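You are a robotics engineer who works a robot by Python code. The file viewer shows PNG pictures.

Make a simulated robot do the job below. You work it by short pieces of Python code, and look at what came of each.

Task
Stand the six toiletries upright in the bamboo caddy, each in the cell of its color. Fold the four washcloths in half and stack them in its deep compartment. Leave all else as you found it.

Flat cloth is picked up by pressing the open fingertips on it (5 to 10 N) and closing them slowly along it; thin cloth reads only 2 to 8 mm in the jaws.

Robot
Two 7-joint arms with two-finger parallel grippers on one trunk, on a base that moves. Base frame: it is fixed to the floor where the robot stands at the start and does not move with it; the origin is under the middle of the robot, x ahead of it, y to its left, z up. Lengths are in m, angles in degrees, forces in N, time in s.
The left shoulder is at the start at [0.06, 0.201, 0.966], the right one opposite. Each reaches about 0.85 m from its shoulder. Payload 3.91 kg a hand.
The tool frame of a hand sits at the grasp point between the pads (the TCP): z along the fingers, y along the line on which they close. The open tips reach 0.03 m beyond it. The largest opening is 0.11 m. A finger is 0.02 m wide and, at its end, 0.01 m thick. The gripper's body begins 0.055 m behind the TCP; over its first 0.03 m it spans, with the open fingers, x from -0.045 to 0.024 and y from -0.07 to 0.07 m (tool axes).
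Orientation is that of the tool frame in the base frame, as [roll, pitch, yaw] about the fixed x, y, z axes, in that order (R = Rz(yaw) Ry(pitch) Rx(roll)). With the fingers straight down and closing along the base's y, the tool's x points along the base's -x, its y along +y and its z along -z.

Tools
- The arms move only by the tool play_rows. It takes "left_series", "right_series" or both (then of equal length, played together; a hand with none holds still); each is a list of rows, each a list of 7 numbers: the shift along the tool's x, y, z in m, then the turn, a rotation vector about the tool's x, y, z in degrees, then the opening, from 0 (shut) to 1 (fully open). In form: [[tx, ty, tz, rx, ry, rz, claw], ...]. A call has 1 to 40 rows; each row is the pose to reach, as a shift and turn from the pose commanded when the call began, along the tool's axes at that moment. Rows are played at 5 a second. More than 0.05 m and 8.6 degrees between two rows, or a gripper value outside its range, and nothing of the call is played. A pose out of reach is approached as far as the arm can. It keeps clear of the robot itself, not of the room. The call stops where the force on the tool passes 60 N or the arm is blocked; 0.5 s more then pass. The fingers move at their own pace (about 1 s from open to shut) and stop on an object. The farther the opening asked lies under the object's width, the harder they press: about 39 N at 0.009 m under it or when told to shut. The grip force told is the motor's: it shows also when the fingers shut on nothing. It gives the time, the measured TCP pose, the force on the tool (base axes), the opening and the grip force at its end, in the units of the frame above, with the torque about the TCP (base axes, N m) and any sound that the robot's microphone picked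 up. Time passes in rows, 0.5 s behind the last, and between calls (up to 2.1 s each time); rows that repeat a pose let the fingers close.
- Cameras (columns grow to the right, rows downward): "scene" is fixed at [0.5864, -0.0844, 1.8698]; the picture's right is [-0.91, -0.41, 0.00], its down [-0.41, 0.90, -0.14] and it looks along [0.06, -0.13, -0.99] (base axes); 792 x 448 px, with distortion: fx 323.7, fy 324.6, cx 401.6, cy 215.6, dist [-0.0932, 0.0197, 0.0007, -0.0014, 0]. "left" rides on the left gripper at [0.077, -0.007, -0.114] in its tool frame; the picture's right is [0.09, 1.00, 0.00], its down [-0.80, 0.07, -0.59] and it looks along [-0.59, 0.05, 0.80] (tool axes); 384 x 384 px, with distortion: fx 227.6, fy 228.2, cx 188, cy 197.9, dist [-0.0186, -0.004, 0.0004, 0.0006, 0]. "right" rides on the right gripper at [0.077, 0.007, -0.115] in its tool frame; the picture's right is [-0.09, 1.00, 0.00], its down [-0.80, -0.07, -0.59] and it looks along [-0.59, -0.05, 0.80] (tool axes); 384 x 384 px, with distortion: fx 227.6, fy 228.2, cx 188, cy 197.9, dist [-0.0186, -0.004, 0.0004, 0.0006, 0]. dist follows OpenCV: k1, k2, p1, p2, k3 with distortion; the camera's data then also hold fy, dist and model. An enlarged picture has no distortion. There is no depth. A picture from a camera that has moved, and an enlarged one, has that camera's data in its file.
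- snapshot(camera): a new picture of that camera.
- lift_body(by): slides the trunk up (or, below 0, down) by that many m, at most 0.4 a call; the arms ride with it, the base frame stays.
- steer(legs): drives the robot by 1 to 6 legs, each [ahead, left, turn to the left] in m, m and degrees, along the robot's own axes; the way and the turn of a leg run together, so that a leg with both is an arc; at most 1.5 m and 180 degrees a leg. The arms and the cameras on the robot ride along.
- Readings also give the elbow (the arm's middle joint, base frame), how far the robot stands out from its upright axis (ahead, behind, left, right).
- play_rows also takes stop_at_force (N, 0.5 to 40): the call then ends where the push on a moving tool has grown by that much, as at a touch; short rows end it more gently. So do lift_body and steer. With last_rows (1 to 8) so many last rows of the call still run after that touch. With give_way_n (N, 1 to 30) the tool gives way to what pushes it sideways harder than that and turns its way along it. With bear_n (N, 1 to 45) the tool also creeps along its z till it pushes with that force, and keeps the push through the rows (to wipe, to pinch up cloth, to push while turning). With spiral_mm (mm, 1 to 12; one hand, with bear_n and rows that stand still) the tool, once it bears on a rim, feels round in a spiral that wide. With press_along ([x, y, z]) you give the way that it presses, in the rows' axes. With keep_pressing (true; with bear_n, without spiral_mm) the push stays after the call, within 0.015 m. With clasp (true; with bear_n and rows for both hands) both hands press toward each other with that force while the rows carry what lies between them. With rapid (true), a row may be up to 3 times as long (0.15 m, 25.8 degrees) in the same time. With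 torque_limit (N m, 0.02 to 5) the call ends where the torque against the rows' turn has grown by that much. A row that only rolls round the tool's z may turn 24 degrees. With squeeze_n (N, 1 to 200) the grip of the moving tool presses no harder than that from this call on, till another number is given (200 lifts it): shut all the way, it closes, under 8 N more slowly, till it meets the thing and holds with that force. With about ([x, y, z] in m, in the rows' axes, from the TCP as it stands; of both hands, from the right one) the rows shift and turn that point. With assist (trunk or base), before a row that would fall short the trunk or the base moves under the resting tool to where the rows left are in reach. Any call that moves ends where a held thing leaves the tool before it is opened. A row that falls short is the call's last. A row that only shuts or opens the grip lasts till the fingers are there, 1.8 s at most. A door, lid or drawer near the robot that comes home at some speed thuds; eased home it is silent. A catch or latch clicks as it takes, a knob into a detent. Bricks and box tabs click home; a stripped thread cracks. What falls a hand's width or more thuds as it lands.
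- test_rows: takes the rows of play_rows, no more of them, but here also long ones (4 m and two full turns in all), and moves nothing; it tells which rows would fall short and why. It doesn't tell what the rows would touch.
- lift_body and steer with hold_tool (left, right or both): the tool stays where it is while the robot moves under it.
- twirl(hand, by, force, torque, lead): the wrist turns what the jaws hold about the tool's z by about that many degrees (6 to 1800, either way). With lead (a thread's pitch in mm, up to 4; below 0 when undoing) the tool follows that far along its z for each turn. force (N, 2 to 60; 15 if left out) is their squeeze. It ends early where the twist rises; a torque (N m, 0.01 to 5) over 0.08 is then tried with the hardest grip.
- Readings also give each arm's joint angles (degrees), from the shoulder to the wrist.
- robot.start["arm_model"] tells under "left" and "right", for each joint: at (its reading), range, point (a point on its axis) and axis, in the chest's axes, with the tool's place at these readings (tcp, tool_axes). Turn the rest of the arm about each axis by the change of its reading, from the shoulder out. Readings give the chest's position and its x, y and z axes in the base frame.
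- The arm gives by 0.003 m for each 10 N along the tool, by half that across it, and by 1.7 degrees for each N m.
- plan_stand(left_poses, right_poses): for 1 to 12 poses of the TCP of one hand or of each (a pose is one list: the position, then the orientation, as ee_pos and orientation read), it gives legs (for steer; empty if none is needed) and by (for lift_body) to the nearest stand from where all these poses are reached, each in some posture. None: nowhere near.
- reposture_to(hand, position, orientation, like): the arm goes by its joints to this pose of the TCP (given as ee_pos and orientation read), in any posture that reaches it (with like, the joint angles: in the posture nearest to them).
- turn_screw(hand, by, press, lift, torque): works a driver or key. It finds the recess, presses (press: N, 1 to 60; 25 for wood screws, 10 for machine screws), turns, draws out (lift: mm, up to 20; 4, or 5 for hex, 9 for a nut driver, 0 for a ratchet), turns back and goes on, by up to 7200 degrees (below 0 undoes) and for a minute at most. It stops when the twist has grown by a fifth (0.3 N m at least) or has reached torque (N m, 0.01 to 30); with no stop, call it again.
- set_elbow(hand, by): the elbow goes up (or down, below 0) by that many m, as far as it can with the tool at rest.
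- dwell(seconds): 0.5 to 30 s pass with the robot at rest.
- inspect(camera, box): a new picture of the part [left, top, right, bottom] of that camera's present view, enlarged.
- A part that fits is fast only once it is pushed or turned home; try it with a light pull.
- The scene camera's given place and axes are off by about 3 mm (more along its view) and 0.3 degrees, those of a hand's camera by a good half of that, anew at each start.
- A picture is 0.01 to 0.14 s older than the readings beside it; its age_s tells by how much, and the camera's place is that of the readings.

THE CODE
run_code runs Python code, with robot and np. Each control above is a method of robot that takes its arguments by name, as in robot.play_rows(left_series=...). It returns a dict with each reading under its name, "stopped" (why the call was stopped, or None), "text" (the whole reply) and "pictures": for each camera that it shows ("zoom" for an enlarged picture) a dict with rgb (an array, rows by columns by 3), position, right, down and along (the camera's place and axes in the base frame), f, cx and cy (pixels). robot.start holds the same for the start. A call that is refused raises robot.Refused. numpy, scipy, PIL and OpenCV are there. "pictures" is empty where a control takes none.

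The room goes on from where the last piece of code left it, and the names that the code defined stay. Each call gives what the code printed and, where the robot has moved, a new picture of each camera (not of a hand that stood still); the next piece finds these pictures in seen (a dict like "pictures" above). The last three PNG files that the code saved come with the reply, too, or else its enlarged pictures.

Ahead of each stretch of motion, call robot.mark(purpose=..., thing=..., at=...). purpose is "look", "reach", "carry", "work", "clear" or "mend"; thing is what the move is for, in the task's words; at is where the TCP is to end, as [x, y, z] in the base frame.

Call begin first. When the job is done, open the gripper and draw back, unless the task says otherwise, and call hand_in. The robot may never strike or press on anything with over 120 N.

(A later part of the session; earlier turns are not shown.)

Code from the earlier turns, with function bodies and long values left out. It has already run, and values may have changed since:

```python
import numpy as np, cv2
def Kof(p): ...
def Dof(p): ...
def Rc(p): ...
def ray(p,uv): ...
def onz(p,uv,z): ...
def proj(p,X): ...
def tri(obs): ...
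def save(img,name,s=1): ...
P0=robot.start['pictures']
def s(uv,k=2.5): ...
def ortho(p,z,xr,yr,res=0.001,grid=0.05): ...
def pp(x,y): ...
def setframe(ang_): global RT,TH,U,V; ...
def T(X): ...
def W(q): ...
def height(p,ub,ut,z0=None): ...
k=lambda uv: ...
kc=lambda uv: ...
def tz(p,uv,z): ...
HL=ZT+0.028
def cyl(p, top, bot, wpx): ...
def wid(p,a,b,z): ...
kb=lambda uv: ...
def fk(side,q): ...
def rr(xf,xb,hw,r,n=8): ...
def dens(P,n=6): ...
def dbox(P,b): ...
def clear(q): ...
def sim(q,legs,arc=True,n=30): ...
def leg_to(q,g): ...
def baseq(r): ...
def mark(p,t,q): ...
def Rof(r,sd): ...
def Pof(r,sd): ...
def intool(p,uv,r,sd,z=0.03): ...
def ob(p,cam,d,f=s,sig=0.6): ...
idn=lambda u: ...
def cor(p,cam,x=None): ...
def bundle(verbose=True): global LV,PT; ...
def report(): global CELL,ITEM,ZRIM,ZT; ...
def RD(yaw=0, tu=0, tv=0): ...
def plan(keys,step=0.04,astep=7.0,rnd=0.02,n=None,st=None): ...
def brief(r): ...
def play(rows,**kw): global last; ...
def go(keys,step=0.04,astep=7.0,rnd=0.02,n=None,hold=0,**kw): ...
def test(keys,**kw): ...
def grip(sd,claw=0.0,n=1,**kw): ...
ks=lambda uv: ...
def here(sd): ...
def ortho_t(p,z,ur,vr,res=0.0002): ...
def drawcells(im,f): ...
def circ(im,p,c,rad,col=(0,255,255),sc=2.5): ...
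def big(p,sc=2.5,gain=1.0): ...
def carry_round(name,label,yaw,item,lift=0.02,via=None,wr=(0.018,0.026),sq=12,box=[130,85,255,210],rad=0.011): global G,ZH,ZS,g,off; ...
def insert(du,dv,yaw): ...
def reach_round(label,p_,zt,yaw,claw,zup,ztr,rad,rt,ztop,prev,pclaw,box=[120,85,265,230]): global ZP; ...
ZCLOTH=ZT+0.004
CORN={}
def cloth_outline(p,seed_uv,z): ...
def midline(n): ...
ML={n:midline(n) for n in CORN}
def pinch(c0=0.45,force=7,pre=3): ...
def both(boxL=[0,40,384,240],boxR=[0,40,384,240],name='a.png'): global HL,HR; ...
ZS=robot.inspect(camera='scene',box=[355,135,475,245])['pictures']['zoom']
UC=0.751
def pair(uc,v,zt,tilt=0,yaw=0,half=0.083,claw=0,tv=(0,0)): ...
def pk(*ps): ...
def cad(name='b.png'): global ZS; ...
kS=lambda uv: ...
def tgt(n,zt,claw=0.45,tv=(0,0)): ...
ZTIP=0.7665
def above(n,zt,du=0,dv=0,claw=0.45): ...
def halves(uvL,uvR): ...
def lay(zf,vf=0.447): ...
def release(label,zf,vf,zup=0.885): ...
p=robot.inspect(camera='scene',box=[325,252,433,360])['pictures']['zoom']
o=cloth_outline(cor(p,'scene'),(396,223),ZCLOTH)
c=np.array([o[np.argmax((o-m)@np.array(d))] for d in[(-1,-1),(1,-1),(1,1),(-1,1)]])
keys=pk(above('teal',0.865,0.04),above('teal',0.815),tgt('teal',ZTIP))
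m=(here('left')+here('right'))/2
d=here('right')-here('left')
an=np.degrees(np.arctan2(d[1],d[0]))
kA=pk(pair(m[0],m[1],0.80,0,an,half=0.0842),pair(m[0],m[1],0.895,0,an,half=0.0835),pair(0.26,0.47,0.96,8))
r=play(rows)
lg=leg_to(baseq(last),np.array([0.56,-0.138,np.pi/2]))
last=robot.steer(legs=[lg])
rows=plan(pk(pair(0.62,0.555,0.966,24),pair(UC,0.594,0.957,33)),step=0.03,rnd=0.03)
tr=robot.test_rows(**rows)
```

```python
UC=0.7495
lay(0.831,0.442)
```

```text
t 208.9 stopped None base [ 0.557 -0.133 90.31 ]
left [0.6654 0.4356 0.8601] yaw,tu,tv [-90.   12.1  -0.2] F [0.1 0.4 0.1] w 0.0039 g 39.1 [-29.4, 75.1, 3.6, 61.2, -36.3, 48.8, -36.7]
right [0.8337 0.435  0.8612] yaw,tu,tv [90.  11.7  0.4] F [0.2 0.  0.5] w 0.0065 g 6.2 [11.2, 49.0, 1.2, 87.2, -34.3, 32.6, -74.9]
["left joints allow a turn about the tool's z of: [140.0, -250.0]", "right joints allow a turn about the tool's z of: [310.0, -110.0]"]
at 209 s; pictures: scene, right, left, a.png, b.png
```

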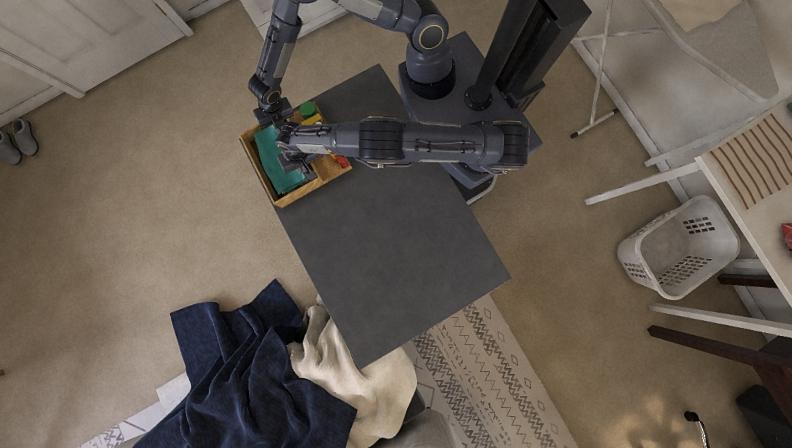

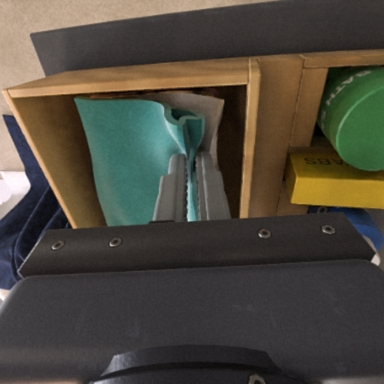

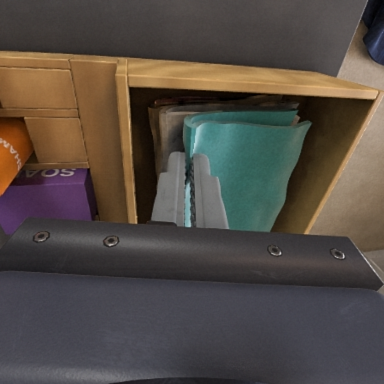

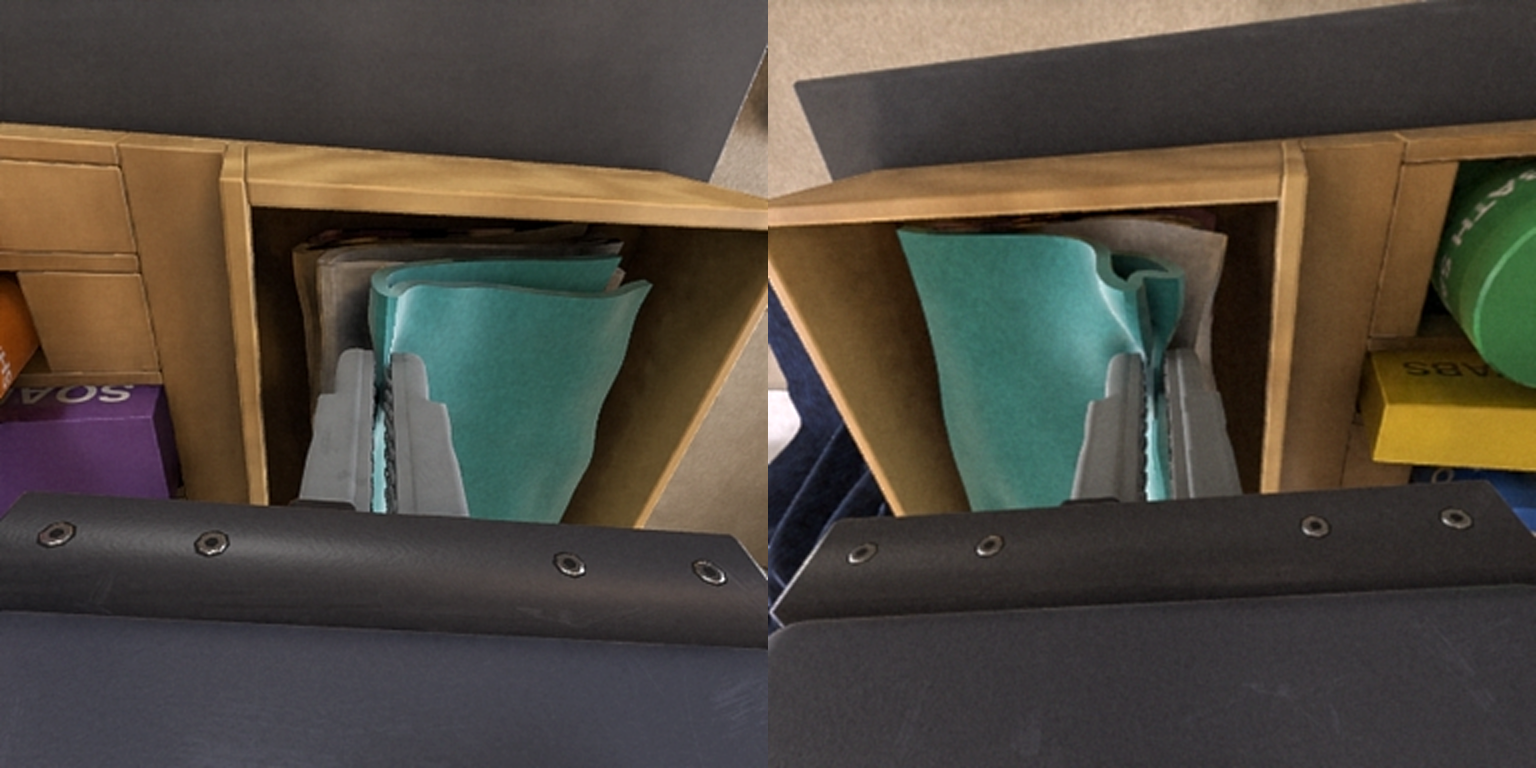

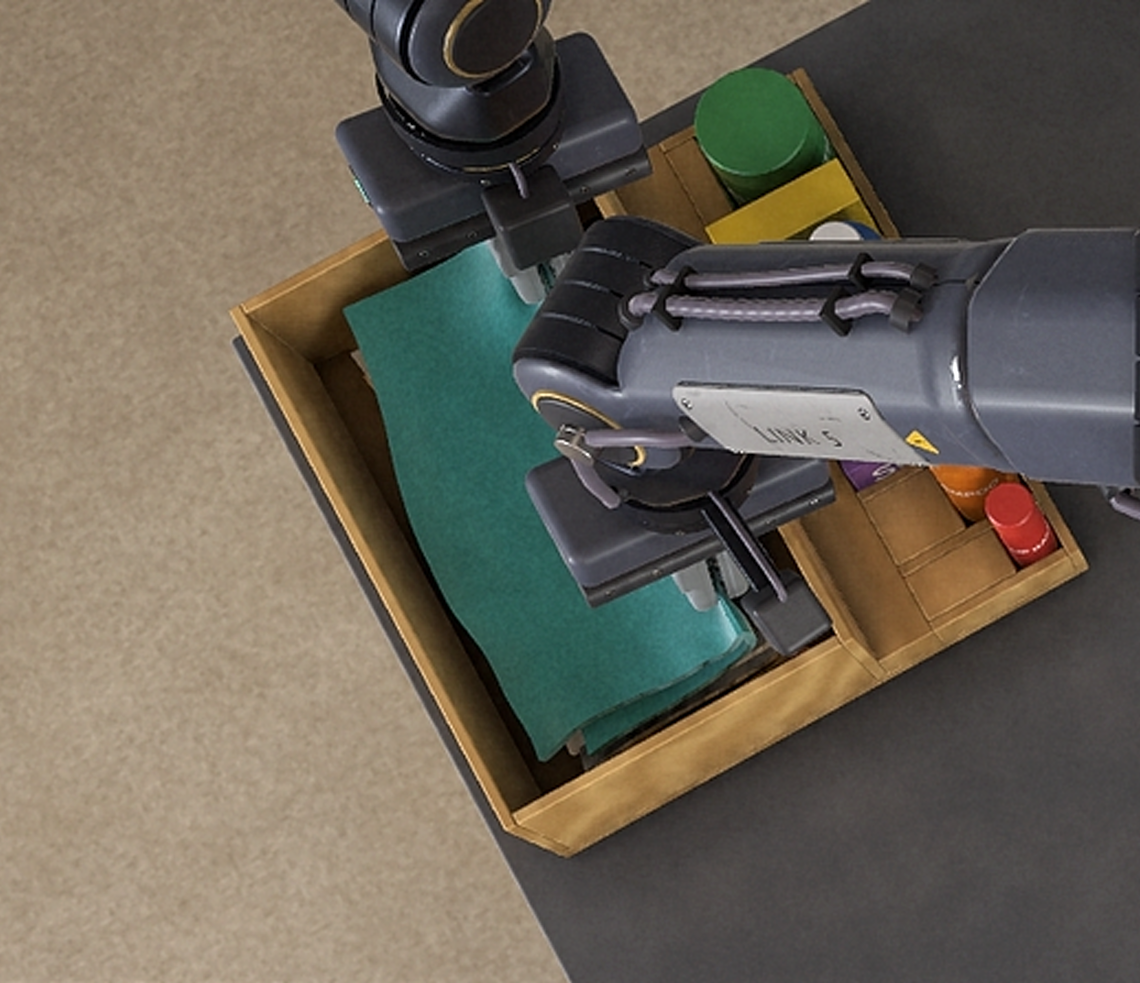

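```python
mark('clear','teal washcloth',(UC+0.084,0.44,0.93))
play({'left_series':[[0,0,0,0,0,0,c] for c in(0.12,0.2)],'right_series':[[0,0,0,0,0,0,c] for c in(0.12,0.2)]})
go(pk(pair(UC,0.431,0.845,10,half=0.084,claw=0.2),pair(UC,0.436,0.90,0,half=0.084,claw=0.3)),step=0.02,rnd=0.005)
both([20,0,360,250],[20,0,360,250]);cad()
```

```text
t 219.2 stopped None base [ 0.557 -0.133 90.31 ]
left [0.6652 0.4357 0.8595] yaw,tu,tv [-90.   11.9  -0.1] F [0.2 0.2 0.1] w 0.0218 g 0.0 [-29.4, 75.3, 3.6, 60.9, -36.2, 49.1, -36.8]
right [0.8337 0.4351 0.8612] yaw,tu,tv [90.  11.7  0.1] F [-0.1 -0.3  0.9] w 0.0226 g 0.0 [11.0, 49.0, 1.0, 87.2, -34.5, 32.7, -74.6]
["left joints allow a turn about the tool's z of: [140.0, -250.0]", "right joints allow a turn about the tool's z of: [310.0, -110.0]"]
t 220.8 stopped None base [ 0.557 -0.133 90.31 ]
left [0.6653 0.4354 0.9303] yaw,tu,tv [-90.    0.3   0.1] F [0.1 0.2 0.1] w 0.0328 g 0.1 [-27.5, 74.3, 10.1, 47.3, -28.6, 71.7, -47.1]
right [0.8331 0.4358 0.9302] yaw,tu,tv [90.  -0.1 -0.1] F [ 0.3 -0.5  0.4] w 0.0325 g 0.0 [9.6, 46.7, 5.2, 75.8, -28.3, 58.6, -80.6]
["left joints allow a turn about the tool's z of: [130.0, -240.0]", "right joints allow a turn about the tool's z of: [300.0, -100.0]"]
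at 221 s; pictures: scene, right, left, a.png, b.png
```

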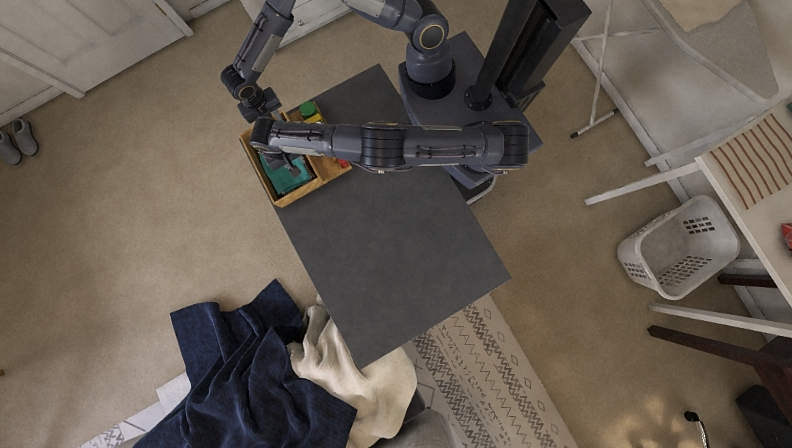

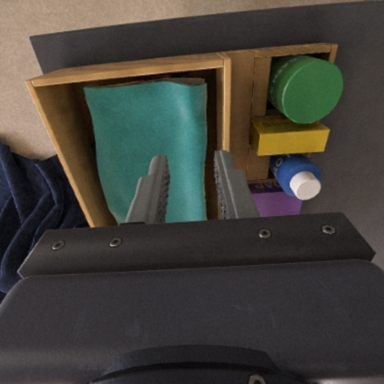

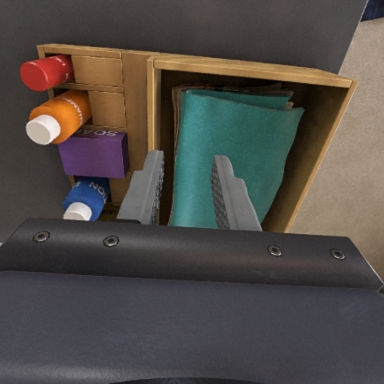

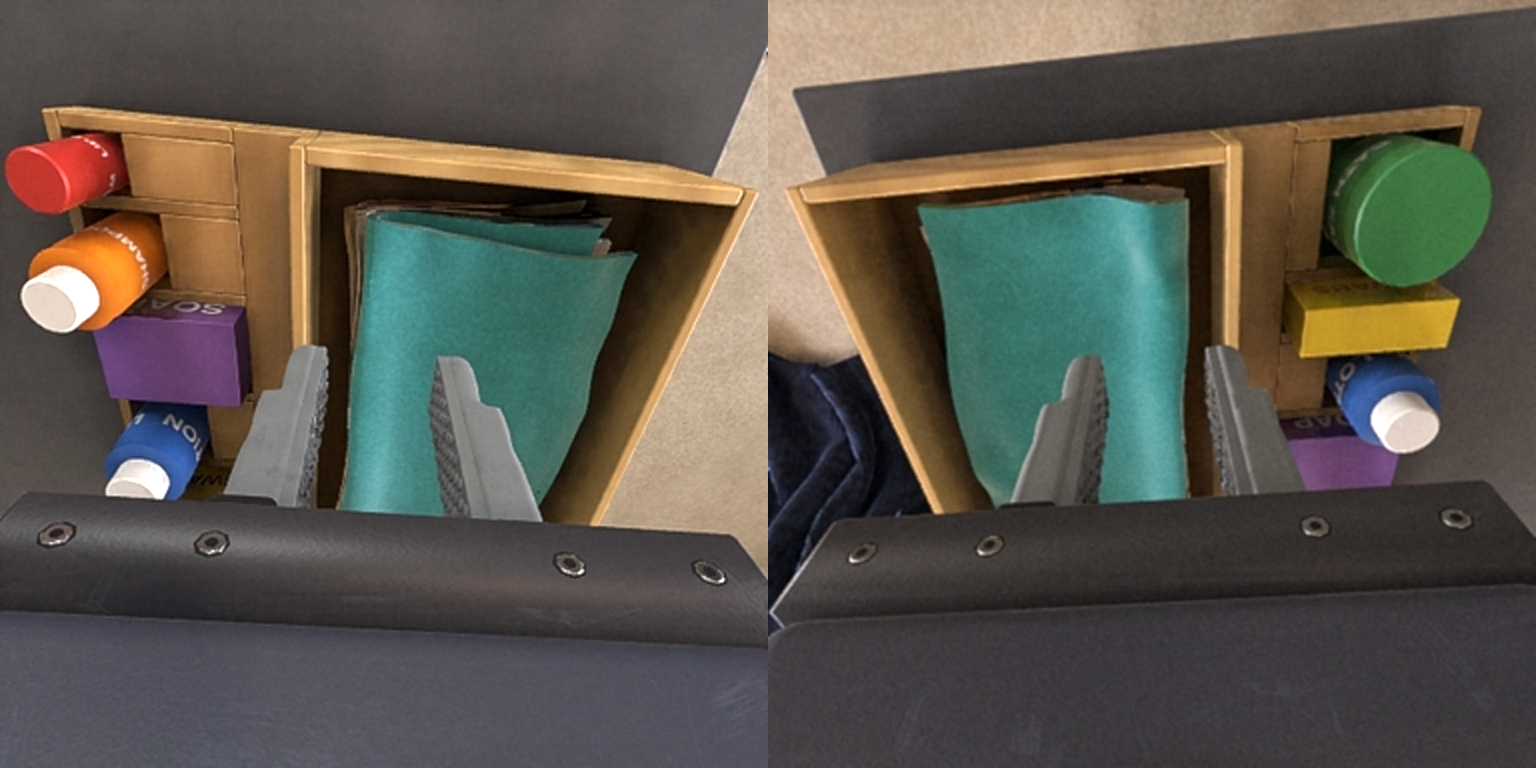

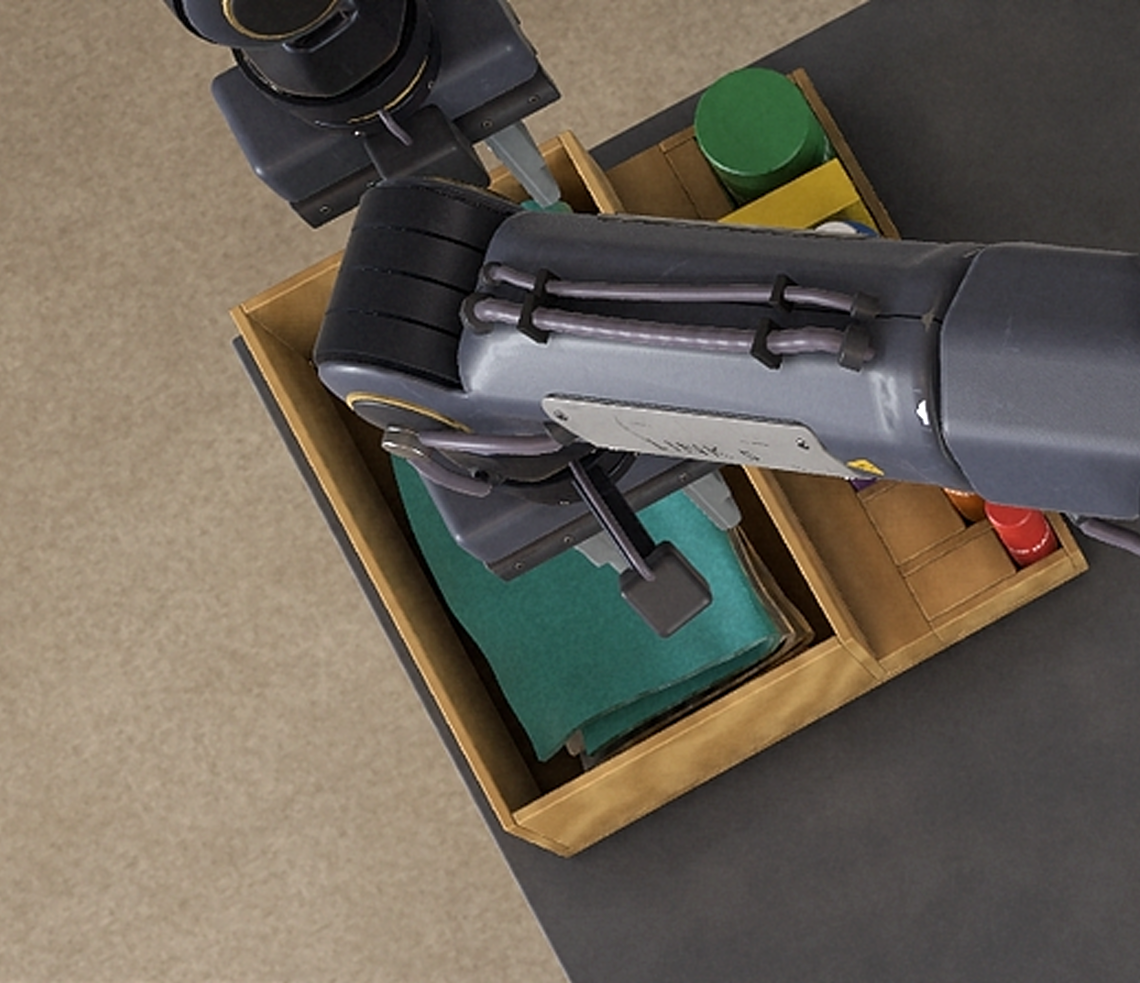

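```python
Q=[]
for a_,b_ in [((636,255),(543,760)),((604,224),(588,755)),((386,220),(763,638))]:
    X,e=tri([(cor(HL,'left'),s(a_,2)),(cor(ZS,'scene'),kS(b_))]);print(T(X),e);Q.append(T(X))
print('corner gap',np.linalg.norm((Q[0]-Q[1])[:2]))
HRk=HR
keys={'left':[((0.60,0.40,0.975),RD(-80),0.6),((0.36,0.22,0.99),RD(-60),1.0)],'right':[((0.835,0.39,0.975),RD(80),0.6),((0.82,0.17,0.99),RD(60),1.0)]}
tr=robot.test_rows(**plan(keys));print(tr['text']);assert 'every row' in tr['text']
mark('clear','bamboo caddy',keys['right'][-1][0])
go(keys,rnd=0.03)
ZS=robot.inspect(camera='scene',box=[232,95,360,215])['pictures']['zoom'];save(big(ZS,2.4,1.15)[:,330:1570],'b.png')
```

```text
[0.6422 0.5534 0.7999] [0.0002, 0.0002]
[0.6302 0.5318 0.8068] [0.0016, 0.0016]
[0.6304 0.4343 0.8324] [0.0002, 0.0002]
corner gap 0.024749221158990174
every row is in reach
t 224.4 stopped None base [ 0.557 -0.133 90.31 ]
left [0.3597 0.2216 0.9887] yaw,tu,tv [-60.3   0.1  -0.3] F [ 0.2 -0.1  0.3] w 0.1089 g 0.1 [-6.3, 15.9, 1.3, 122.9, -27.7, 47.2, -33.0]
right [0.8213 0.1702 0.9888] yaw,tu,tv [60.3  0.3 -0.1] F [ 0.1 -0.   0.3] w 0.1089 g 0.1 [5.1, 4.0, -1.3, 131.5, -28.5, 45.4, -46.0]
["left joints allow a turn about the tool's z of: [150.0, -290.0]", "right joints allow a turn about the tool's z of: [220.0, -120.0]"]
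at 224 s; pictures: scene, right, left, b.png
```

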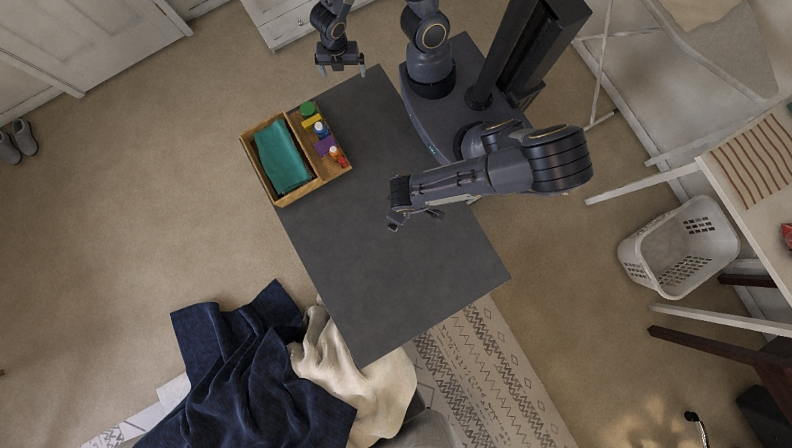

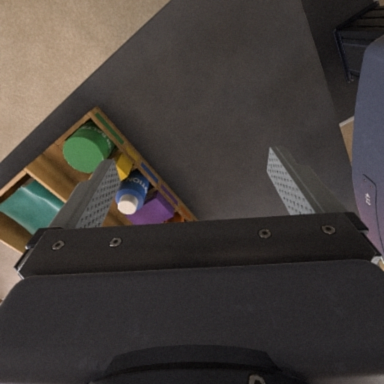

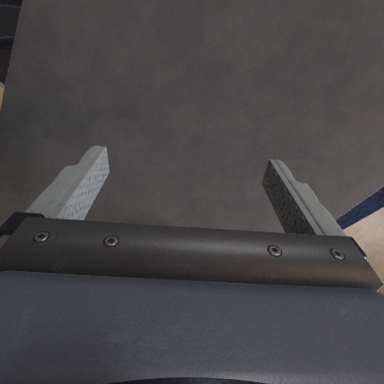

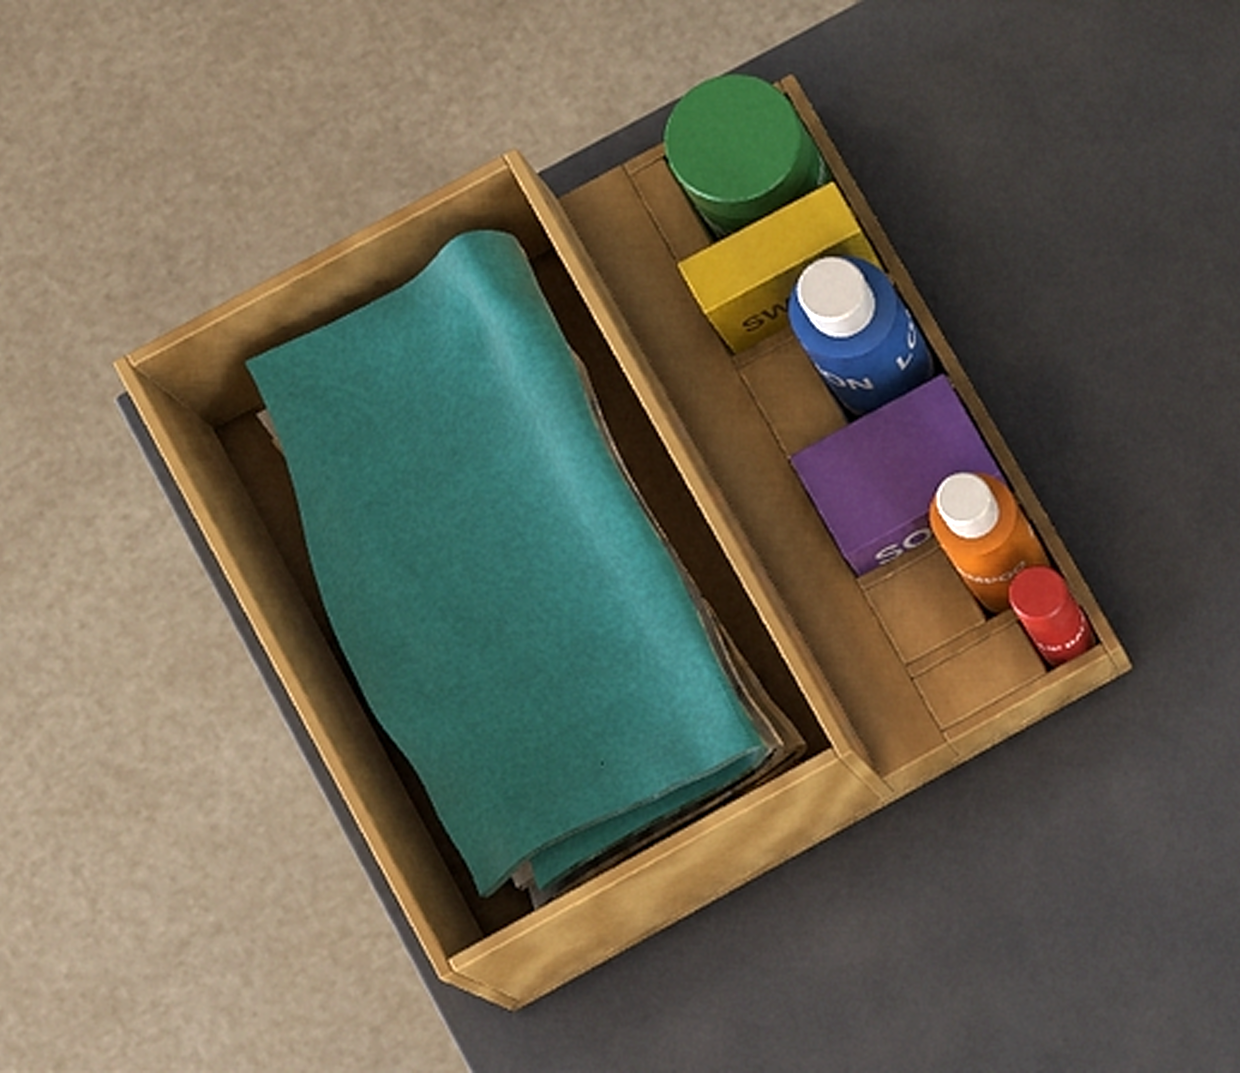

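```python
a=cv2.GaussianBlur(P0['scene']['rgb'].astype(np.float32),(3,3),0);b=cv2.GaussianBlur(robot.snapshot(camera='scene')['pictures']['scene']['rgb'].astype(np.float32),(3,3),0)
b*=np.median(a)/np.median(b)
save(np.clip(np.abs(a-b)*3,0,255),'a.png',1.5)
```

```text
at 224 s; pictures: a.png
```

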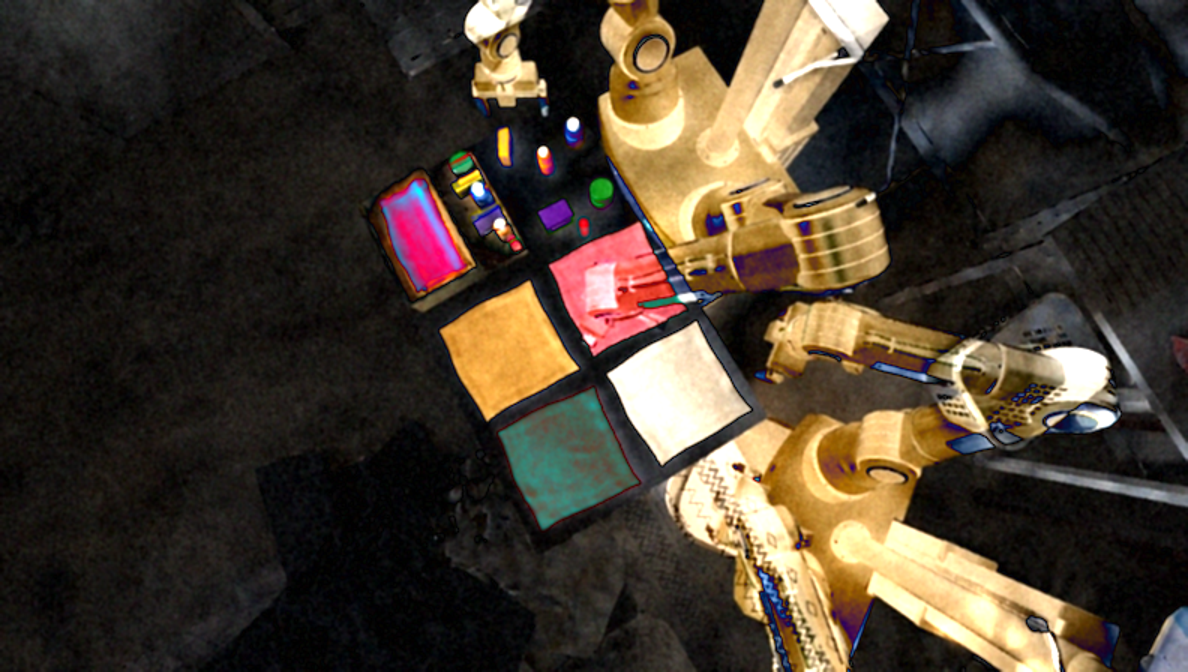

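Request:
hand_in()

```text
Handed in.
```

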